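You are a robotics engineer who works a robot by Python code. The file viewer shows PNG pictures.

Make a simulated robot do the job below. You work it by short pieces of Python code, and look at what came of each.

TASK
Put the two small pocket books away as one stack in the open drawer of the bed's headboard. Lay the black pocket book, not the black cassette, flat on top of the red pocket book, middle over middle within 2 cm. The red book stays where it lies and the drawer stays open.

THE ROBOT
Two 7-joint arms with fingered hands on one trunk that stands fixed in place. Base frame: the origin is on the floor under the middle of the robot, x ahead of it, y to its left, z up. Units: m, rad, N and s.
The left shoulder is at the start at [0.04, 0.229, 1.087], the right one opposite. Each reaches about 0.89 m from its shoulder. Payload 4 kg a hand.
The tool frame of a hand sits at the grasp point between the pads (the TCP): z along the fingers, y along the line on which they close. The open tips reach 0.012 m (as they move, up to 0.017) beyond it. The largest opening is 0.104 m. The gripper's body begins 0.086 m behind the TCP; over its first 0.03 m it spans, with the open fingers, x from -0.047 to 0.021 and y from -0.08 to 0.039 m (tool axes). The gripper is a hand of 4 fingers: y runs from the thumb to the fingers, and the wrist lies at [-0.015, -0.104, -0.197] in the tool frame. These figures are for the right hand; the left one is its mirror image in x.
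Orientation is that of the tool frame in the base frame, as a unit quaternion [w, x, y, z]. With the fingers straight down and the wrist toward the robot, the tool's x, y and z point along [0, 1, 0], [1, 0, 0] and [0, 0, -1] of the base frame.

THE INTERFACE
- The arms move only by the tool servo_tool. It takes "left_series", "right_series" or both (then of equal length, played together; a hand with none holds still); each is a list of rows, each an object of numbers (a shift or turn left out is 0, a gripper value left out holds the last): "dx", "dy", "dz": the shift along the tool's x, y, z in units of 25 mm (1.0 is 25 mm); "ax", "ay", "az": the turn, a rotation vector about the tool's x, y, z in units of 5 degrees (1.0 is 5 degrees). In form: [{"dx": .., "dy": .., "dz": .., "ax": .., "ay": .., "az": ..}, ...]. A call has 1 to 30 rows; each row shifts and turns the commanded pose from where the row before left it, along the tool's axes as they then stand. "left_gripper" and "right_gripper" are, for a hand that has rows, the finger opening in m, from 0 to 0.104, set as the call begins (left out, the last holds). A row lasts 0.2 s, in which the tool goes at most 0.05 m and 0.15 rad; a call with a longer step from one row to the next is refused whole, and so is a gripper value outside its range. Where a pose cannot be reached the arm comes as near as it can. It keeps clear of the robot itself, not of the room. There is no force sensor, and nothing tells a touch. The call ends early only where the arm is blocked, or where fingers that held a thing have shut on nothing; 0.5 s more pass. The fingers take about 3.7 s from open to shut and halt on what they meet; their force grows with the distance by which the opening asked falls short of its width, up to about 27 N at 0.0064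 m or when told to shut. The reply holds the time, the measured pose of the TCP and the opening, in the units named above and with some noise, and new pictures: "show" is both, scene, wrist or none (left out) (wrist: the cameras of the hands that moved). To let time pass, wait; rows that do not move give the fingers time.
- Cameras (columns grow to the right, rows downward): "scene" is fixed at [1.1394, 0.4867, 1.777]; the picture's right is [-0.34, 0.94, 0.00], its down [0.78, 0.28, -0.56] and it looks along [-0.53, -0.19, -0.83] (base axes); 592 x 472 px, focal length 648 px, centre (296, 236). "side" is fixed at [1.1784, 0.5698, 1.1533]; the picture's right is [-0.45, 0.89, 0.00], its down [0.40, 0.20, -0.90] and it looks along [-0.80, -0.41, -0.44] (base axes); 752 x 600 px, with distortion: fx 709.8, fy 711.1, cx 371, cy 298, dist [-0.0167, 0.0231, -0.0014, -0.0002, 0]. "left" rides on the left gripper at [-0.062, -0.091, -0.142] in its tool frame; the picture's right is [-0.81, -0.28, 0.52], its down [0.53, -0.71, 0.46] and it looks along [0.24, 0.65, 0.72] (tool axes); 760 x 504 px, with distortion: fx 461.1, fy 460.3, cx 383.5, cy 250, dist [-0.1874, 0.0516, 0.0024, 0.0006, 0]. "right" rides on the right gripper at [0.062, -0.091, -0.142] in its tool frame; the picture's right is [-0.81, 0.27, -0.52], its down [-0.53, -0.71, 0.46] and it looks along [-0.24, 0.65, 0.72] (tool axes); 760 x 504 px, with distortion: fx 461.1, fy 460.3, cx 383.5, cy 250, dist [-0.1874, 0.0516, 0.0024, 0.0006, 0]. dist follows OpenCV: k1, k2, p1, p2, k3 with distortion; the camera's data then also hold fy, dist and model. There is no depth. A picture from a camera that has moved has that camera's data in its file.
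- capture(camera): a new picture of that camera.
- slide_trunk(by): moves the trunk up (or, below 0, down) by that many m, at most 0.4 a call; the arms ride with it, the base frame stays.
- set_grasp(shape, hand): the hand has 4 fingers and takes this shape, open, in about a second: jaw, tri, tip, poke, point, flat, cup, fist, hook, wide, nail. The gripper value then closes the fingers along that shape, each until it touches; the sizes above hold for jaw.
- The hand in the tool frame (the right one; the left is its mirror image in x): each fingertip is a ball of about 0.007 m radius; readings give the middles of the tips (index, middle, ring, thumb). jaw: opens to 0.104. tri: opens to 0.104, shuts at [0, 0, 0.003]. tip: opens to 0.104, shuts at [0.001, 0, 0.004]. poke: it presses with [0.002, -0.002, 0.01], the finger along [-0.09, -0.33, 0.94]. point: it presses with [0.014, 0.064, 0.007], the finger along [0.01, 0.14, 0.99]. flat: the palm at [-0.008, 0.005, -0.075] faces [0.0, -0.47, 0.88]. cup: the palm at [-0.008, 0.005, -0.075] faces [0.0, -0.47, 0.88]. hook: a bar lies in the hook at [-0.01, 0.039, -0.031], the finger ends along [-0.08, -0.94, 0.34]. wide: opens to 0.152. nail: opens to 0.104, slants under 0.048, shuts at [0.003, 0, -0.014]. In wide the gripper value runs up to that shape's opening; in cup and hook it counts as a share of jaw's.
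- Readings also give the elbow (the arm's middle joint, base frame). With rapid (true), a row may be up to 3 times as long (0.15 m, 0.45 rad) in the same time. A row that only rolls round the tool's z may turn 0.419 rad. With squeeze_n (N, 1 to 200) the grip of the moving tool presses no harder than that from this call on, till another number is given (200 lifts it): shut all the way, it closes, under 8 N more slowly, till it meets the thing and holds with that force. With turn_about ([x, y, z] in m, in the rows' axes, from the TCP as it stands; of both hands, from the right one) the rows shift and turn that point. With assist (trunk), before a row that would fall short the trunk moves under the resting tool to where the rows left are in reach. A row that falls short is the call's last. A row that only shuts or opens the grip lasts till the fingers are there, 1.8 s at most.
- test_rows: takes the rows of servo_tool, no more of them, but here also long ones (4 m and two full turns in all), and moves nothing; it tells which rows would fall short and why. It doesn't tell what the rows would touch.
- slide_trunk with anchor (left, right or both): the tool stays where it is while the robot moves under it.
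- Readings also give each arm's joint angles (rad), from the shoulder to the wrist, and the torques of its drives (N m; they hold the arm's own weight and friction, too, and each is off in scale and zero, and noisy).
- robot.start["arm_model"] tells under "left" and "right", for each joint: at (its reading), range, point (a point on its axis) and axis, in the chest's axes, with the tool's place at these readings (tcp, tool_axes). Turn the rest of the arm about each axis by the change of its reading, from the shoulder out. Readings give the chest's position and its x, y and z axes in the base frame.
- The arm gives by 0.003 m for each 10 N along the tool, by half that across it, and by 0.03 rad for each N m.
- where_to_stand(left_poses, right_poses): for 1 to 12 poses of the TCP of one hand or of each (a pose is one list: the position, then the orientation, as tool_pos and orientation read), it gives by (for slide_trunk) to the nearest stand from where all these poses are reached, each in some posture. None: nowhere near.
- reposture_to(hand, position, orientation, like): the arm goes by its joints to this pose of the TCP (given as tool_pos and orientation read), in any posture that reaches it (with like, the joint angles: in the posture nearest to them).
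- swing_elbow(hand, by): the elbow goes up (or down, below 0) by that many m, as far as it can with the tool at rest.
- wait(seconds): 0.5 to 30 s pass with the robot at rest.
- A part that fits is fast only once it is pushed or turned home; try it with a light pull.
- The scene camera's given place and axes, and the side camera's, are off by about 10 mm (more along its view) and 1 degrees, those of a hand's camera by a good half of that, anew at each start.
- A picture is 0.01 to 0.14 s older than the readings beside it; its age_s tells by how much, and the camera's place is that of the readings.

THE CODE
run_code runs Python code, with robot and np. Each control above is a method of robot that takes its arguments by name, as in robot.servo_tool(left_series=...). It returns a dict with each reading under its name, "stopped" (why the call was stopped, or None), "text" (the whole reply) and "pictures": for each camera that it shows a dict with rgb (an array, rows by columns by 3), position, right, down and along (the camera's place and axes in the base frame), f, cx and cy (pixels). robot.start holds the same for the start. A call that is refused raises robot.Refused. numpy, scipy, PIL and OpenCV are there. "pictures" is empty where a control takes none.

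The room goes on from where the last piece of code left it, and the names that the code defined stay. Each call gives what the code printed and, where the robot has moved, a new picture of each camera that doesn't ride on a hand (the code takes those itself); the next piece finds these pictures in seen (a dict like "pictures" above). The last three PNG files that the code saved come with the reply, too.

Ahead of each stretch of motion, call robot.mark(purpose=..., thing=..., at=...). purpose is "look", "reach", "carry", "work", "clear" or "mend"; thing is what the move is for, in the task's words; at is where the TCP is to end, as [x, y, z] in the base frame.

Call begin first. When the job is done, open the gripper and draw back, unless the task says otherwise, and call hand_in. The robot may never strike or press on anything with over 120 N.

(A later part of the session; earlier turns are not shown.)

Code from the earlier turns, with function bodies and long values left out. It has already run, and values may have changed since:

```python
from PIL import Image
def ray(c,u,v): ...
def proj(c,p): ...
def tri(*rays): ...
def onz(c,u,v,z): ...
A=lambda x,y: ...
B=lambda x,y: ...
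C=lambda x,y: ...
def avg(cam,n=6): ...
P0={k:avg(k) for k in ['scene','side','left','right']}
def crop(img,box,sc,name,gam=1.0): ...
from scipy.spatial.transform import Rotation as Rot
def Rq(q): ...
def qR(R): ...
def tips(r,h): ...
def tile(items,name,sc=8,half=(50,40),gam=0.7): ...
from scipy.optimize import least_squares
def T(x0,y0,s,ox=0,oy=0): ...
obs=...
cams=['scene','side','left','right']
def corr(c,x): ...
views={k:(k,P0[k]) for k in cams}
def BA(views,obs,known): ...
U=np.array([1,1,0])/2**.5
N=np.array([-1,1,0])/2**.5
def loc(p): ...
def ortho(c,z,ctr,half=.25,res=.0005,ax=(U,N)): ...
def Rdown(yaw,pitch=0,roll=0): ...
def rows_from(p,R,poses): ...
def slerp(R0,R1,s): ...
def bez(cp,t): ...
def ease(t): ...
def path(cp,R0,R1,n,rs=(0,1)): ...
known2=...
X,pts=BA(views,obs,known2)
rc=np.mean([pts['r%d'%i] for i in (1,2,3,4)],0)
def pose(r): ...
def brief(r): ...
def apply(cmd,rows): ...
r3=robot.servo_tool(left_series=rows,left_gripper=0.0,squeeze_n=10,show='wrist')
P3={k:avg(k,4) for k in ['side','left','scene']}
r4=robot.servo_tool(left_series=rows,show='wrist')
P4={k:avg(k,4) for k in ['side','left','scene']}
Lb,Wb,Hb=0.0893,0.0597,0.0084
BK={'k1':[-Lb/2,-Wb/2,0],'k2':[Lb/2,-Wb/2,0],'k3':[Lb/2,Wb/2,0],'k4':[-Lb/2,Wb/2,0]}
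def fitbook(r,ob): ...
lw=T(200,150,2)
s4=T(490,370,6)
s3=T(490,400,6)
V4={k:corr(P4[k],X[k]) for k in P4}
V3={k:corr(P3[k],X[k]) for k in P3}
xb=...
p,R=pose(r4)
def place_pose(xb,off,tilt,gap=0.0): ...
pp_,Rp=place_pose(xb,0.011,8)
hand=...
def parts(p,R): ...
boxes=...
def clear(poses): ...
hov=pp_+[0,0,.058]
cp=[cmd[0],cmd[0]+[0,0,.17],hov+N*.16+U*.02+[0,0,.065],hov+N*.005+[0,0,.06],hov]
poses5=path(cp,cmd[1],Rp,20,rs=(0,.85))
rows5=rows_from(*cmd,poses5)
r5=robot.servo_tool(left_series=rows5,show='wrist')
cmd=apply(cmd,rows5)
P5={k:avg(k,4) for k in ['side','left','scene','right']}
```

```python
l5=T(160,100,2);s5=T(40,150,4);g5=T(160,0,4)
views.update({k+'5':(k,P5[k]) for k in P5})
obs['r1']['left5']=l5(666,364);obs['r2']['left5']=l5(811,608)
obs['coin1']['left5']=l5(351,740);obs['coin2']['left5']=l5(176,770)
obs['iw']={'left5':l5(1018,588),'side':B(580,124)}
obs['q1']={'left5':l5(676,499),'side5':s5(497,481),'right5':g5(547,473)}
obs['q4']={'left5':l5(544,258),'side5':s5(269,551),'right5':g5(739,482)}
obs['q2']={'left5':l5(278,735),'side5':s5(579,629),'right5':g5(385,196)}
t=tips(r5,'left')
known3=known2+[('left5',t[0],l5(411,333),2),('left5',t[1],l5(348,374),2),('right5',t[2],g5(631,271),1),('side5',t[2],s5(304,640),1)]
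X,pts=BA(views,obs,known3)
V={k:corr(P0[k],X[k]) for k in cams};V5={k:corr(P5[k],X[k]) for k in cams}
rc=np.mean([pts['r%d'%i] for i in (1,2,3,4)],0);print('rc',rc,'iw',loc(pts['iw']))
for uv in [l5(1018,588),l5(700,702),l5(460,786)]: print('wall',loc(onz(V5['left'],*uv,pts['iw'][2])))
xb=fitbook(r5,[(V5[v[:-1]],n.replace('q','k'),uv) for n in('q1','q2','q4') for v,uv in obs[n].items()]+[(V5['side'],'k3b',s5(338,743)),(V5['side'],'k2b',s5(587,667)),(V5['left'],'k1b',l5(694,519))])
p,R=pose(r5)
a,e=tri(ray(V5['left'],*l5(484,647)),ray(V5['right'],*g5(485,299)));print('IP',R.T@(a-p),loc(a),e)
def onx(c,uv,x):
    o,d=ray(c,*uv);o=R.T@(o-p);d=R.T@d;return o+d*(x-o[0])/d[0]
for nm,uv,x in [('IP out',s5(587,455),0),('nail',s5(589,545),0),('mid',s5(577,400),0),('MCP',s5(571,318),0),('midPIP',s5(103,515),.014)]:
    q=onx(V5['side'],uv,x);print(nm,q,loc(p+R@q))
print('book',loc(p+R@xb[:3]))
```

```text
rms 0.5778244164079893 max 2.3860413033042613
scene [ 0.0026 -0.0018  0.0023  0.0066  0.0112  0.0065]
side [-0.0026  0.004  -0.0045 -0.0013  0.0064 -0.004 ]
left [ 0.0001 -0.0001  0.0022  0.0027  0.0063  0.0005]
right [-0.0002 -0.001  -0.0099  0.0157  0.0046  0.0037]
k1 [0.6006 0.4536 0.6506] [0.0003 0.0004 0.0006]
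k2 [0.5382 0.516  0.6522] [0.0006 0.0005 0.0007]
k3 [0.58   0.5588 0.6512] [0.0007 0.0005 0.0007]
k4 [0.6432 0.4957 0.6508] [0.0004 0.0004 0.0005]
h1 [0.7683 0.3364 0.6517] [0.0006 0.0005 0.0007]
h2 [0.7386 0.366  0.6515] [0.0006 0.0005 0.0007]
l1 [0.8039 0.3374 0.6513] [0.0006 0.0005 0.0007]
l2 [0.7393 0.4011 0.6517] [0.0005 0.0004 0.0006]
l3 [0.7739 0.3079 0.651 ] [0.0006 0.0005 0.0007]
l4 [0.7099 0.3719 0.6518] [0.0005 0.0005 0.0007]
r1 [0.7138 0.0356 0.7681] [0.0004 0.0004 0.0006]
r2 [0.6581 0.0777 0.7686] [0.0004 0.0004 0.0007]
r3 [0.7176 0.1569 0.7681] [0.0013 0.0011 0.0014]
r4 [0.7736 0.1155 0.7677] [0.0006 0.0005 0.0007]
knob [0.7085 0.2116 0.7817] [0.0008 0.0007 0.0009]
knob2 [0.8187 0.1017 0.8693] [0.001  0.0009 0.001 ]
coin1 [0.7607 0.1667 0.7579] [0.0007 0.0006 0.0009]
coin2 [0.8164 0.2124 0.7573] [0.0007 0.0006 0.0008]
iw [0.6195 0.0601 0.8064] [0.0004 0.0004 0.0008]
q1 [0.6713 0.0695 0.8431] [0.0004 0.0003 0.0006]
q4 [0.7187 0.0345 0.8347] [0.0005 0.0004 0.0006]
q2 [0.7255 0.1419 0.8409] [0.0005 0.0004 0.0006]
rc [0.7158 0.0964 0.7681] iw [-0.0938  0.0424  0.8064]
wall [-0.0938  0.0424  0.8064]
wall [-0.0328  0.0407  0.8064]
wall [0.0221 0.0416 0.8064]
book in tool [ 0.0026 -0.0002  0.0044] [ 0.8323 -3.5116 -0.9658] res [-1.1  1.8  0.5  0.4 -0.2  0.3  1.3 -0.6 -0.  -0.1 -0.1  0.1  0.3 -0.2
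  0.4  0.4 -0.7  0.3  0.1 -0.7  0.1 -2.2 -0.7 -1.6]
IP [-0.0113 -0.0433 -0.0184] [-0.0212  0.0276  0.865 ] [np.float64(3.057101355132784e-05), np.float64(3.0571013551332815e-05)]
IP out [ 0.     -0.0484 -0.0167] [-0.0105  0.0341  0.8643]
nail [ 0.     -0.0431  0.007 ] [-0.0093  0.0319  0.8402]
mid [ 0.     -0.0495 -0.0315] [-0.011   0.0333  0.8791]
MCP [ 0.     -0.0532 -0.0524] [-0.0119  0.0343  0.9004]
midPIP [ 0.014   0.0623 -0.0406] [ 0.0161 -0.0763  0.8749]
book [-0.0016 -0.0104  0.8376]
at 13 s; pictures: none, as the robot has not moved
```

```python
pp_,Rp=place_pose(xb,0.0105,7,gap=0.0)
print(pp_,clear([(pp_+[0,0,z],Rp) for z in np.arange(0,.06,.005)]))
poses6=path([cmd[0],pp_+[0,0,.03],pp_],cmd[1],Rp,7,rs=(0,.7));rows6=rows_from(*cmd,poses6)
robot.mark(purpose='carry',thing='black pocket book',at=[float(v) for v in pp_])
r6=robot.servo_tool(left_series=rows6,show='wrist')
cmd=apply(cmd,rows6);print(cmd[0],qR(cmd[1]));brief(r6)
P6={k:avg(k,4) for k in ['side','left','right']}
p,R=pose(r6);print(parts(p,R)); print('book',loc(p+R@xb[:3]))
crop(P6['left']['rgb'],(160,100,760,504),2,'l.png',0.6)
crop(P6['side']['rgb'],(60,260,260,420),6,'b.png',0.6)
crop(P6['right']['rgb'],(160,0,440,240),4,'c.png',0.6)
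```

```text
[0.7239 0.0867 0.7836] {'innerwall': (0.0048, 'thumbIP', 0), 'front': (0.0138, 'thumbIP', 3), 'knob': (0.0411, 'k2b', 4), 'upper': (0.0148, 'midPIP', 0), 'shelf': (0.0221, 'MCP', 11), 'panel': (0.0882, 'k4b', 11), 'knob2': (0.0162, 'ringPIP', 11), 'side': (0.0451, 'k1b', 0)}
[0.7239 0.0867 0.7836] [-0.06153427881581869, 0.8977749476742688, 0.4361251698566242, 0.002917546334143747]
stopped None t 15.8
left_tool_pos [0.722, 0.0855, 0.786]
left_orientation [-0.059, 0.899, 0.435, 0.003]
left_grip_width 0.0544
left_fingertips [[-0.0063, 0.0358, 0.0042], [0.0113, 0.0364, 0.0038], [0.027, 0.0312, -0.0009], [0.0006, -0.0349, 0.0037]]
left_joint angles [1.11, 0.166, -0.759, 0.93, 0.808, -1.236, -0.216]
left_joint torques [21.58, 0.26, 3.86, 5.5, 0.12, 0.14, 0.05]
left_elbow [0.3548, 0.2629, 0.9512]
chest position [0.0148, -0.0, 1.0854]
tips [[0.7459 0.059  0.7778]
 [0.7573 0.0724 0.7791]
 [0.7632 0.0873 0.7852]
 [0.6949 0.1078 0.786 ]]
{'thumbIP': (array([-0.0103,  0.0291,  0.8094]), 0.0087), 'thumbMCP': (array([-0.0109,  0.0266,  0.8423]), 0.012), 'thumbtip': (array([-0.0083,  0.0226,  0.7866]), 0.008), 'idxPIP': (array([-0.0078, -0.0594,  0.8169]), 0.01), 'midPIP': (array([ 0.0151, -0.0646,  0.8153]), 0.01), 'ringPIP': (array([ 0.034 , -0.0557,  0.8191]), 0.011), 'MCP': (array([ 0.0309, -0.0451,  0.8695]), 0.013), 'cam': (array([-0.0819,  0.0552,  0.9329]), 0.025), 'k1b': (array([-0.049 ,  0.0131,  0.7771]), 0), 'k2b': (array([0.0395, 0.0253, 0.7769]), 0), 'k3b': (array([ 0.0475, -0.0335,  0.7699]), 0), 'k4b': (array([-0.0409, -0.0456,  0.7701]), 0)}
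book [-0.0006 -0.0111  0.7819]
at 16 s; pictures: scene, side, l.png, b.png, c.png
```

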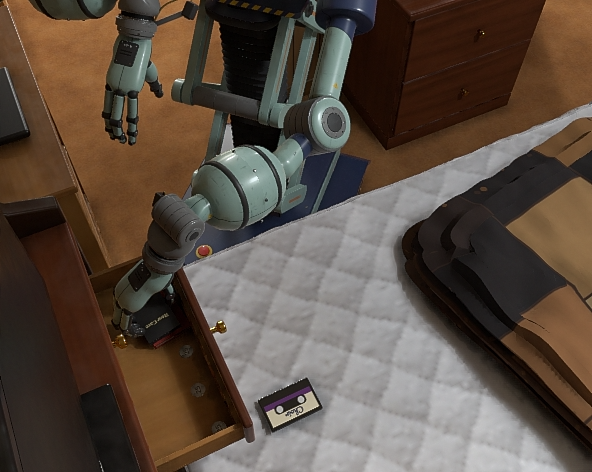

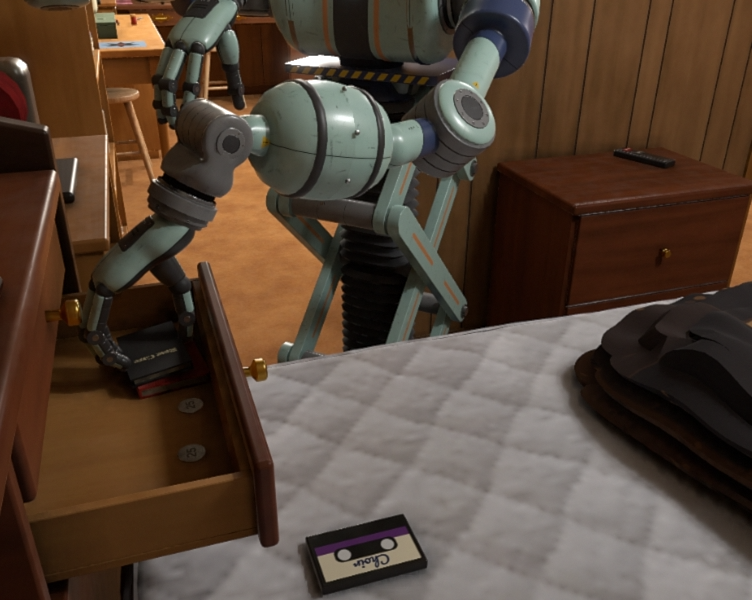

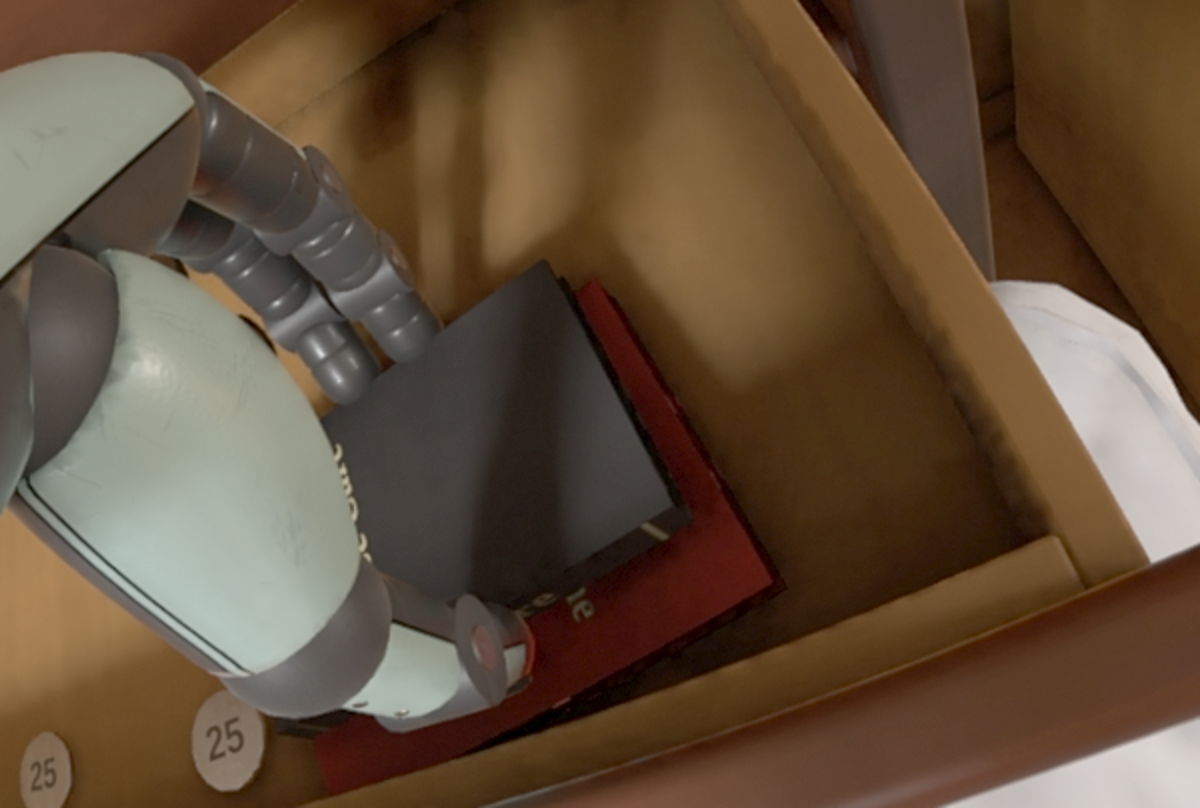

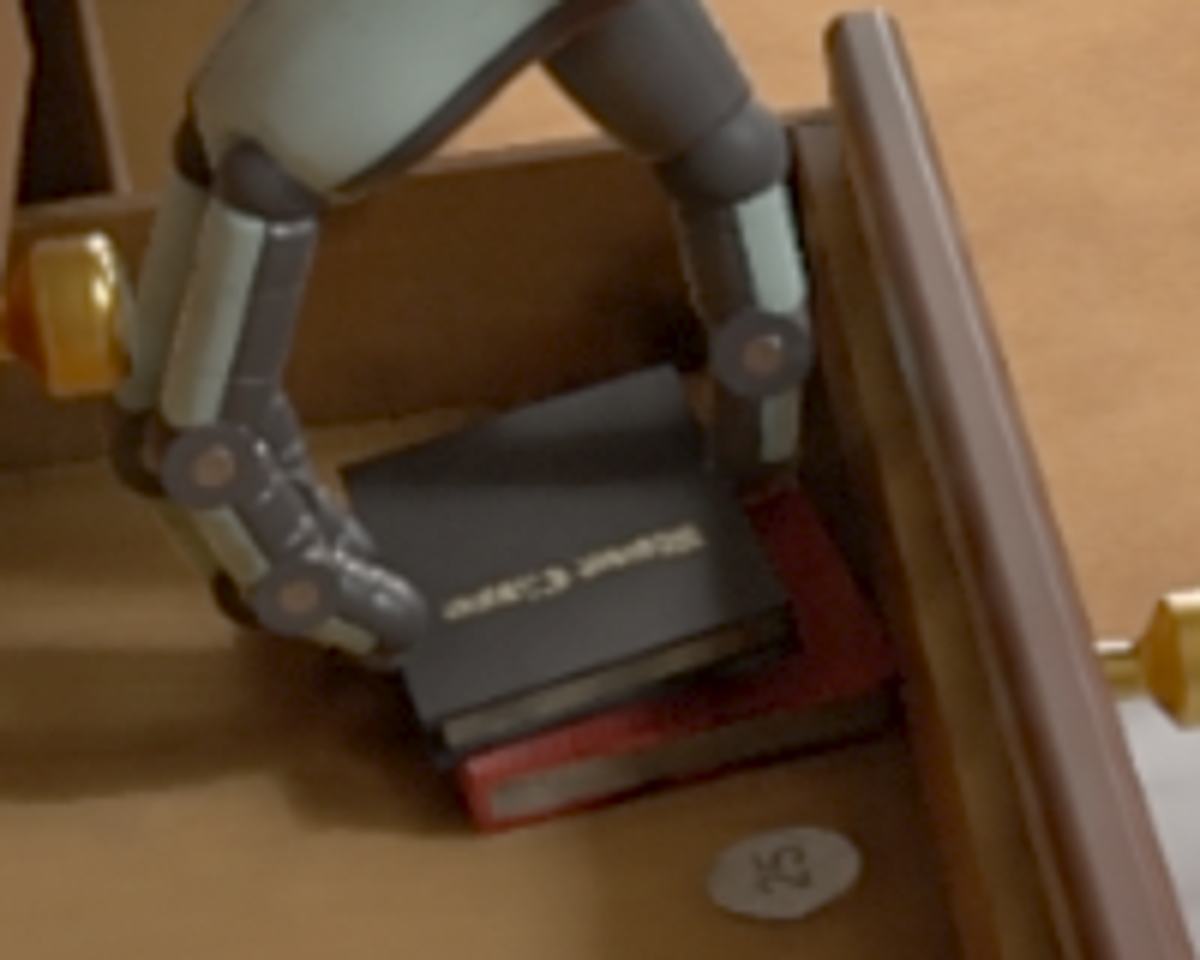

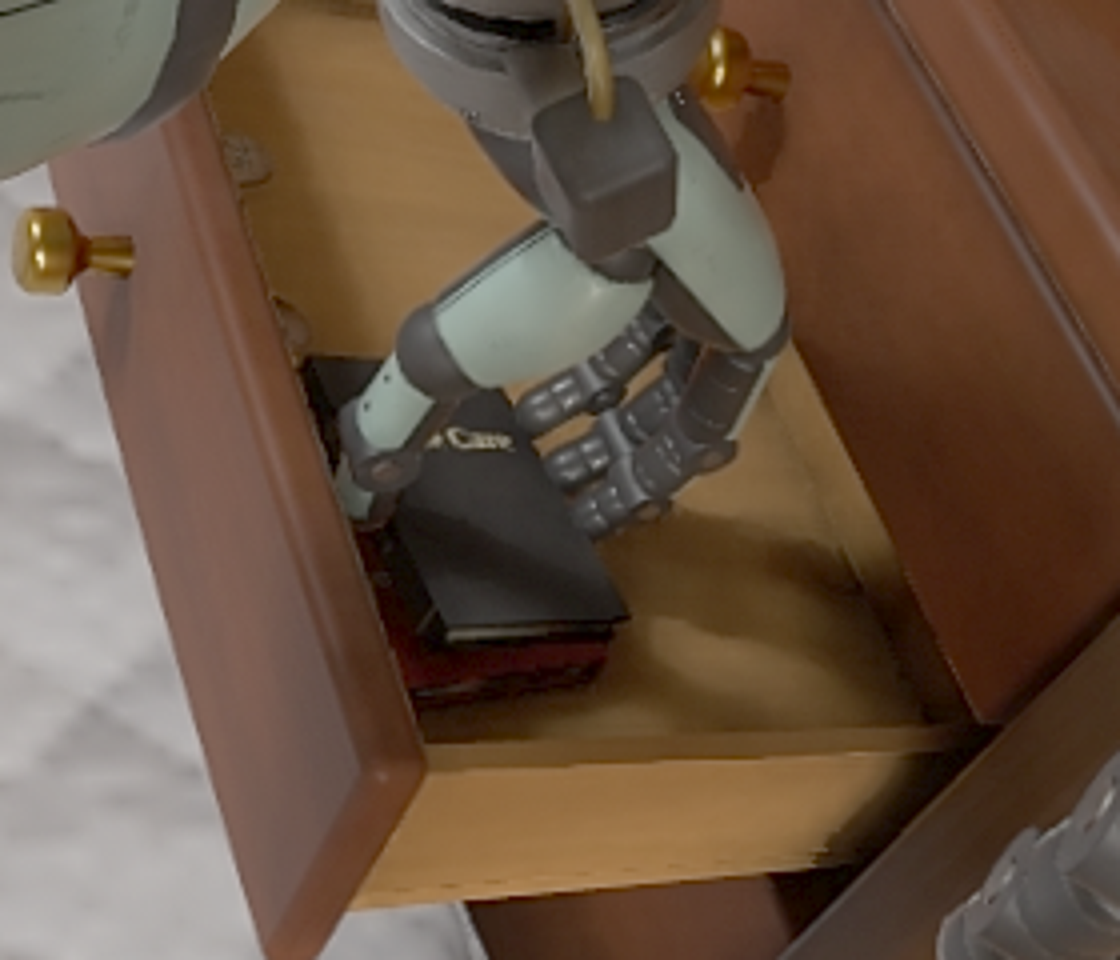

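```python
p7,R7=place_pose(xb,0.0100,6,gap=-0.0012)
rows7=rows_from(*cmd,path([cmd[0],p7],cmd[1],R7,2))
robot.mark(purpose='carry',thing='black pocket book',at=[float(v) for v in p7])
r7=robot.servo_tool(left_series=rows7,show='wrist');cmd=apply(cmd,rows7);print(cmd[0]);brief(r7)
p,R=pose(r7);b=loc(p+R@xb[:3]);print('book',b,parts(p,R)['k3b'],parts(p,R)['thumbIP'])
if r7['stopped'] is None and np.hypot(*b[:2])<.014 and parts(p,R)['k3b'][0][2]<.7705:
    robot.mark(purpose='clear',thing='black pocket book',at=[float(v) for v in p7])
    r8=robot.servo_tool(left_series=[{'dx':0}]*2,left_gripper=0.066,show='wrist');brief(r8)
P8={k:avg(k,4) for k in ['side','left','right']}
crop(P8['left']['rgb'],(160,100,760,504),2,'l.png',0.6)
crop(P8['side']['rgb'],(60,260,260,420),6,'b.png',0.6)
crop(P8['right']['rgb'],(160,0,440,240),4,'c.png',0.6)
```

```text
[0.7233 0.0872 0.782 ]
stopped None t 16.4
left_tool_pos [0.7216, 0.0855, 0.7859]
left_orientation [-0.054, 0.898, 0.436, 0.007]
left_grip_width 0.0544
left_fingertips [[-0.0063, 0.0358, 0.0042], [0.0113, 0.0364, 0.0038], [0.027, 0.0303, -0.0004], [-0.0002, -0.0343, 0.0029]]
left_joint angles [1.1, 0.175, -0.757, 0.951, 0.806, -1.227, -0.213]
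left_joint torques [20.62, -0.15, 3.44, 5.01, 0.22, 0.0, 0.11]
left_elbow [0.3564, 0.2713, 0.952]
chest position [0.0146, -0.0, 1.0854]
tips [[0.7456 0.059  0.7781]
 [0.757  0.0724 0.7795]
 [0.7621 0.088  0.7852]
 [0.6945 0.1067 0.7861]]
book [-0.0008 -0.0109  0.7818] (array([ 0.0474, -0.0333,  0.7703]), 0) (array([-0.0108,  0.0297,  0.8087]), 0.0087)
stopped None t 18.3
left_tool_pos [0.7219, 0.0875, 0.7821]
left_orientation [-0.053, 0.898, 0.436, 0.004]
left_grip_width 0.0684
left_fingertips [[-0.0057, 0.0402, 0.0038], [0.01, 0.0414, 0.0036], [0.0284, 0.0391, 0.0003], [0.0006, -0.0423, 0.0033]]
left_joint angles [1.1, 0.173, -0.757, 0.944, 0.808, -1.227, -0.215]
left_joint torques [24.52, -0.8, 4.69, 5.68, 0.12, 0.48, -0.06]
left_elbow [0.3567, 0.2689, 0.9454]
chest position [0.0153, -0.0001, 1.0854]
tips [[0.7497 0.0587 0.7743]
 [0.7604 0.0703 0.7753]
 [0.7701 0.0858 0.7797]
 [0.689  0.1143 0.7827]]
at 18 s; pictures: scene, side, l.png, b.png, c.png
```

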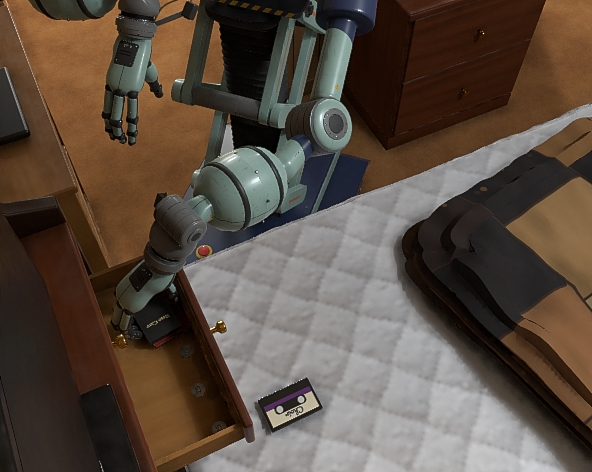

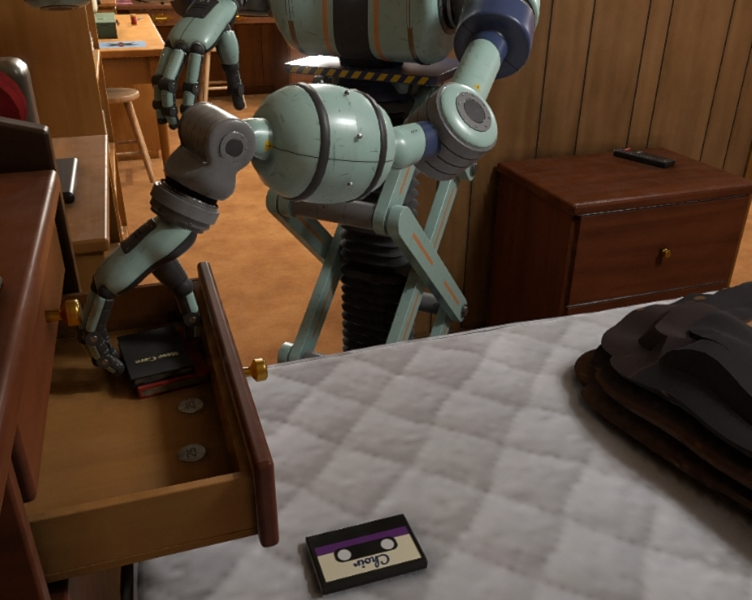

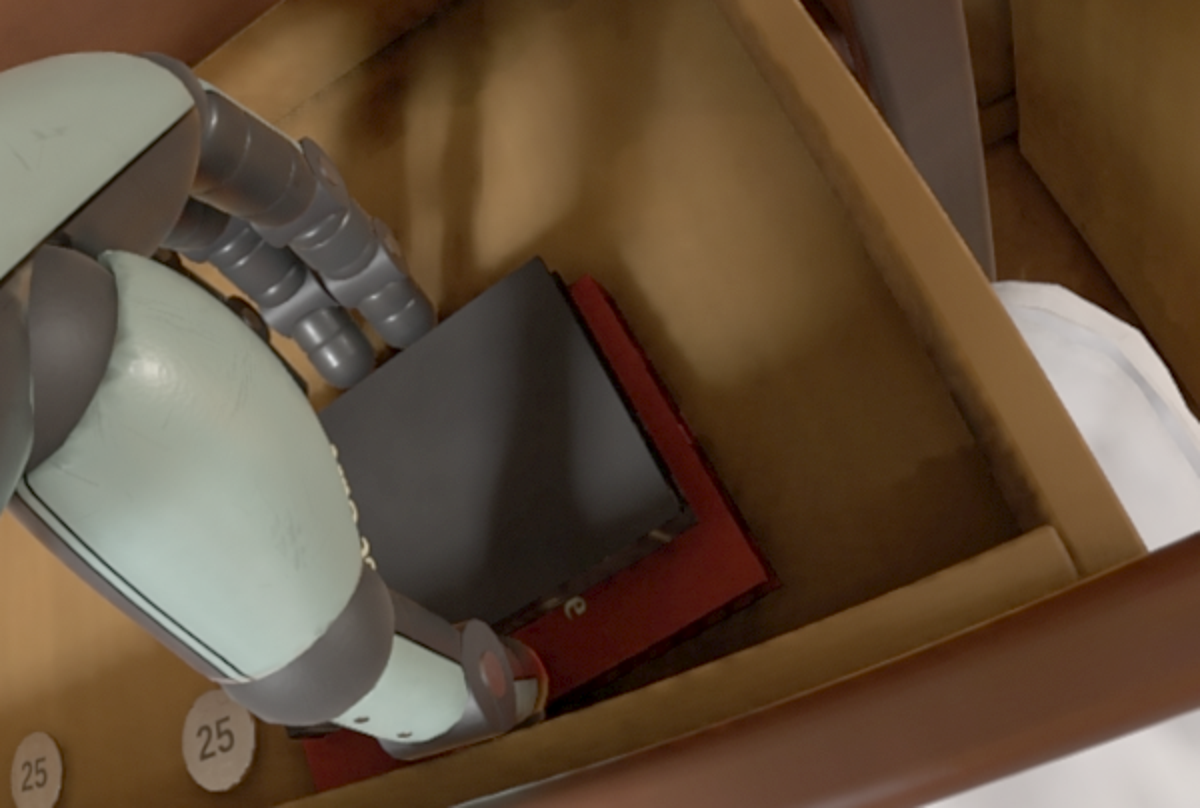

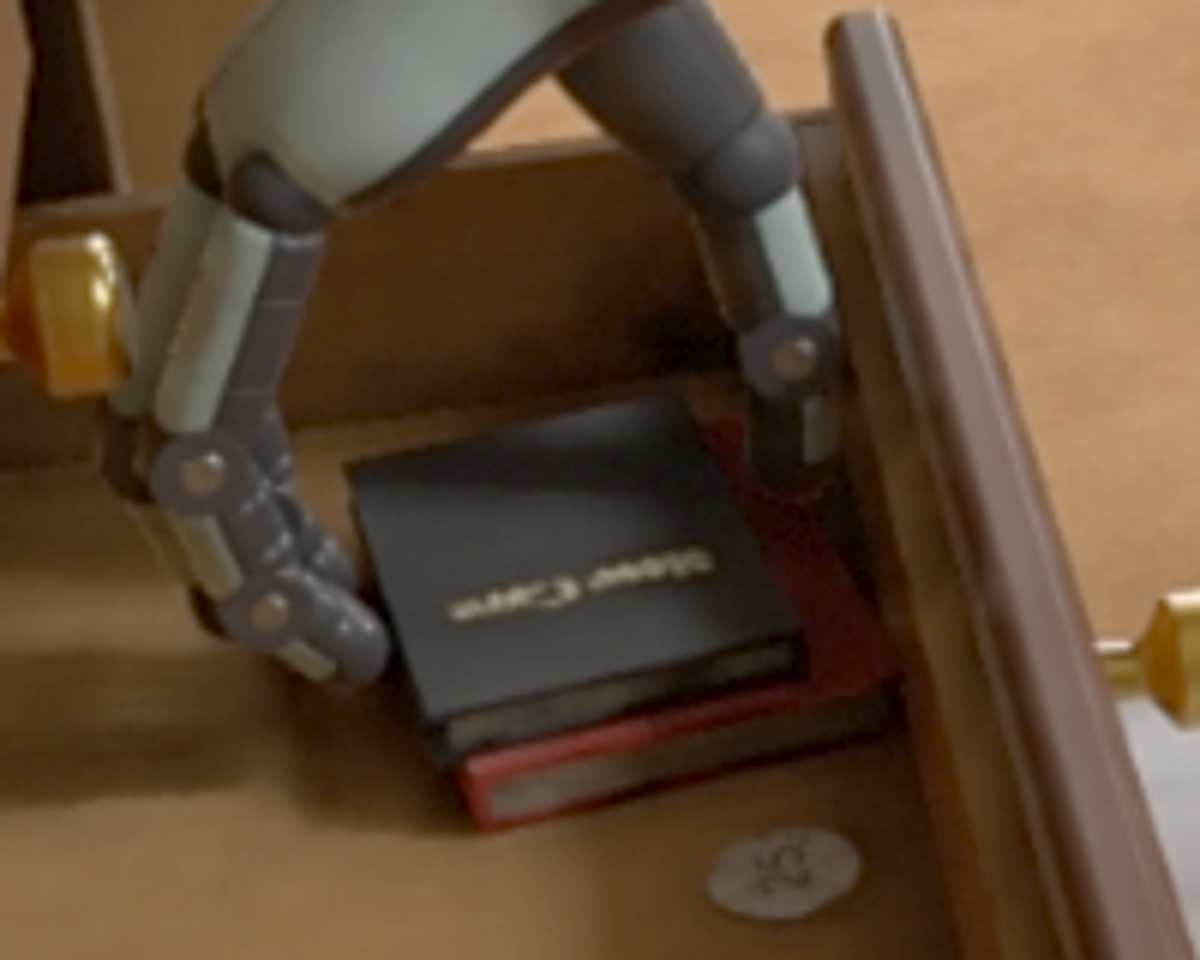

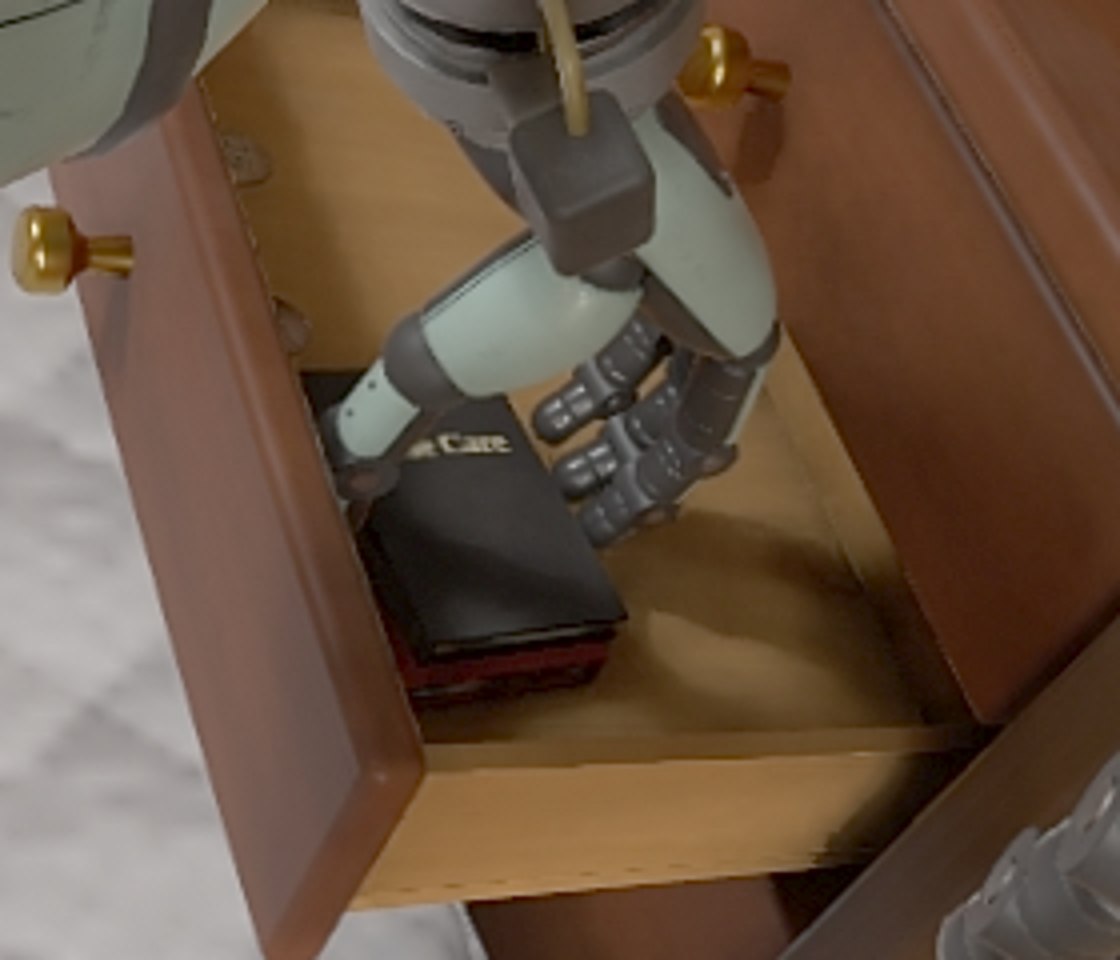

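```python
a=cmd[0]+[0,0,.075]+N*.012
posesA=path([cmd[0],cmd[0]-N*.004+[0,0,.02],cmd[0]-N*.005+[0,0,.062],a],cmd[1],cmd[1],6)
endp=np.array([0.585,0.26,0.95]);Re=Rdown(-20)
posesB=path([a,a+N*.04+[0,0,.04],endp],cmd[1],Re,9)
print(clear(posesA+posesB))
rowsA=rows_from(*cmd,posesA);rowsB=rows_from(*posesA[-1],posesB)
t=robot.test_rows(left_series=rowsA+rowsB)['text'];print(t)
if t.startswith('every row'):
    robot.mark(purpose='clear',thing='black pocket book',at=[float(v) for v in endp])
    r9=robot.servo_tool(left_series=rowsA);cmd=apply(cmd,rowsA)
    if r9['stopped'] is None:
        r9=robot.servo_tool(left_series=rowsB,left_gripper=0.104,show='wrist');cmd=apply(cmd,rowsB)
    brief(r9)
P9={k:avg(k,6) for k in cams}
Image.fromarray(P9['left']['rgb']).save('l.png')
crop(P9['side']['rgb'],(99,310,231,410),8,'b.png',0.6)
tile([(P9['scene'],(160,316),[]),(P9['right'],(278,134),[])],'c.png',sc=7,half=(45,45),gam=.6)
```

```text
{'innerwall': (0.0048, 'thumbIP', 0), 'front': (0.0136, 'thumbIP', 0), 'knob': (0.0414, 'k2b', 0), 'upper': (0.0138, 'midPIP', 1), 'shelf': (0.0237, 'MCP', 2), 'panel': (0.0874, 'k4b', 1), 'knob2': (0.0162, 'ringPIP', 2), 'side': (0.0451, 'k1b', 1)}
every row is in reach
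left fingertips at the last pose, as now bent (base frame): [[0.618, 0.241, 0.947], [0.625, 0.257, 0.947], [0.629, 0.273, 0.951], [0.544, 0.274, 0.948]]
stopped None t 21.9
left_tool_pos [0.5834, 0.2601, 0.9512]
left_orientation [0.001, 0.82, 0.572, 0.001]
left_grip_width 0.0964
left_fingertips [[-0.0064, 0.0572, 0.0028], [0.0112, 0.0589, 0.0048], [0.0277, 0.0591, -0.0001], [-0.0001, -0.0593, 0.0022]]
left_joint angles [0.953, 0.735, -0.454, 1.845, 0.99, -1.658, 0.269]
left_joint torques [18.48, 4.65, 5.85, 3.15, -0.06, 0.74, -0.06]
left_elbow [0.2741, 0.4519, 0.9559]
chest position [0.0147, 0.0002, 1.0854]
tips [[0.6349 0.2343 0.9486]
 [0.6426 0.2503 0.9466]
 [0.6484 0.2657 0.9515]
 [0.5277 0.2805 0.9488]]
origin 115 271
origin 233 89
at 24 s; pictures: scene, side, l.png, b.png, c.png
```

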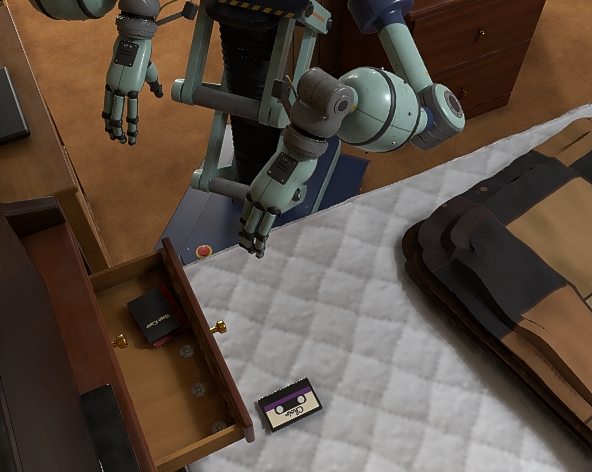

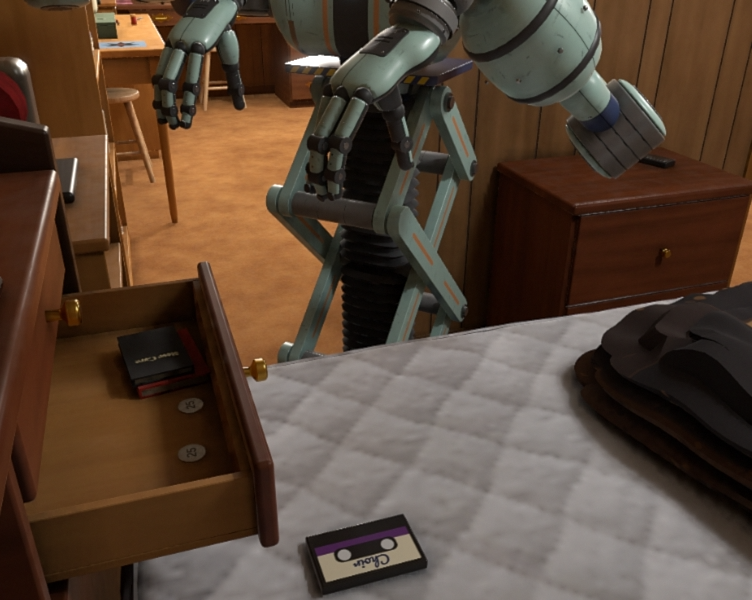

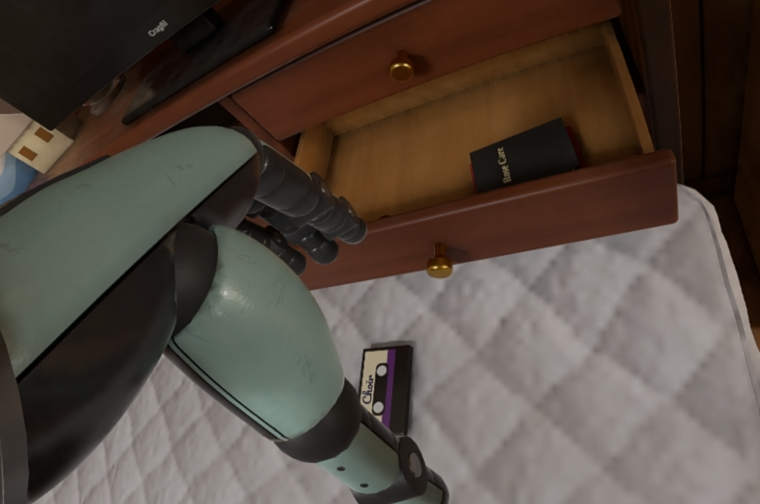

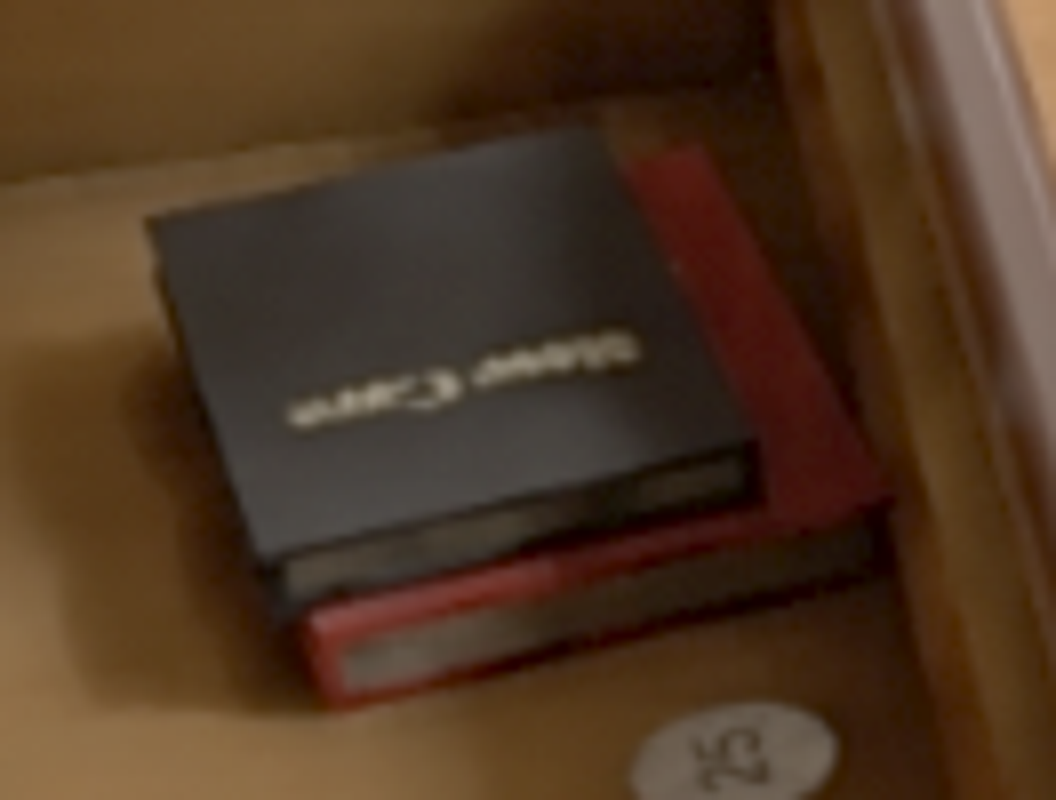

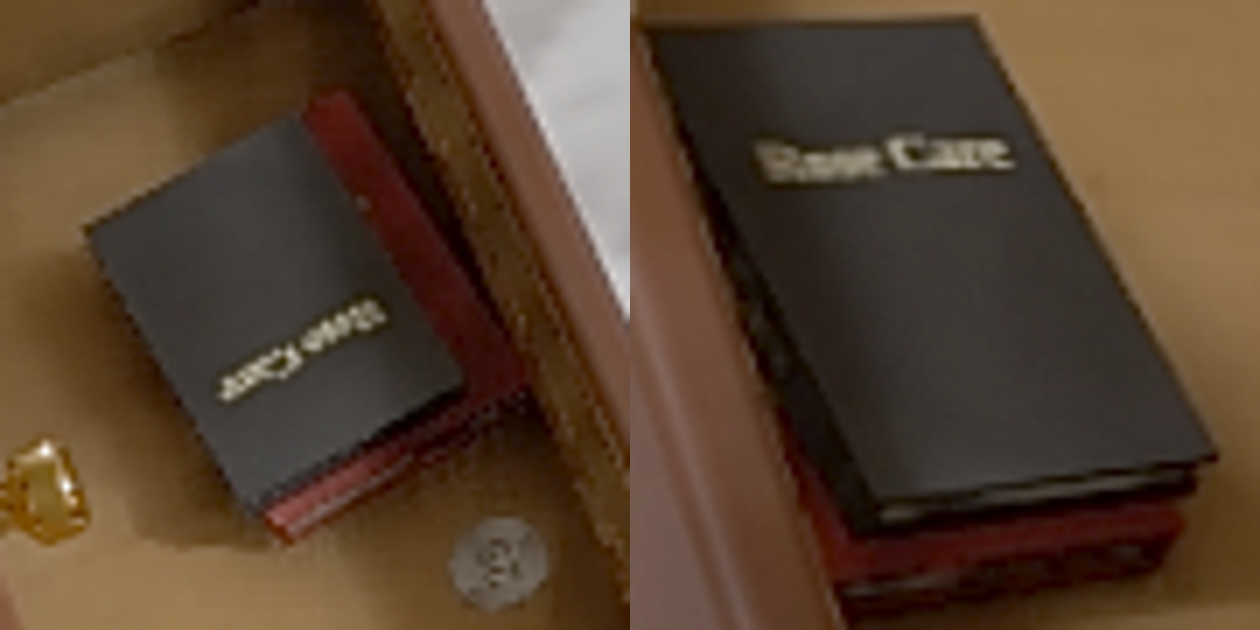

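```python
V9={k:corr(P9[k],X[k]) for k in cams}
d9=T(99,310,8);c9=T(115,271,7);g9=T(233,89,7,630)
o9={'k1':{'side':d9(594,122),'scene':c9(300,108),'right':g9(872,498)},'k2':{'side':d9(761,438),'scene':c9(466,380)},
'k3':{'side':d9(255,557),'scene':c9(247,505),'right':g9(976,15)},'k4':{'side':d9(143,217),'scene':c9(80,231),'right':g9(1220,455)}}
q=np.array([tri(*[ray(V9[v],*uv) for v,uv in o.items()])[0] for o in o9.values()])
print(q,'offset',q.mean(0)-rc,np.linalg.norm((q.mean(0)-rc)[:2]))
print('red corners now vs start (px)',np.array(d9(702,143))-obs['r2']['side'],np.array(d9(893,492))-obs['r3']['side'],np.array(c9(345,89))-obs['r2']['scene'])
```

```text
[[0.6726 0.0745 0.7794]
 [0.7267 0.1454 0.7783]
 [0.775  0.1099 0.7785]
 [0.721  0.0383 0.7786]] offset [ 0.0081 -0.0044  0.0106] 0.009181130863999324
red corners now vs start (px) [ 0.35  -0.525] [ 0.625 -0.5  ] [0. 0.]
at 24 s; pictures: none, as the robot has not moved
```

Request:
hand_in()

```text
Handed in.
```

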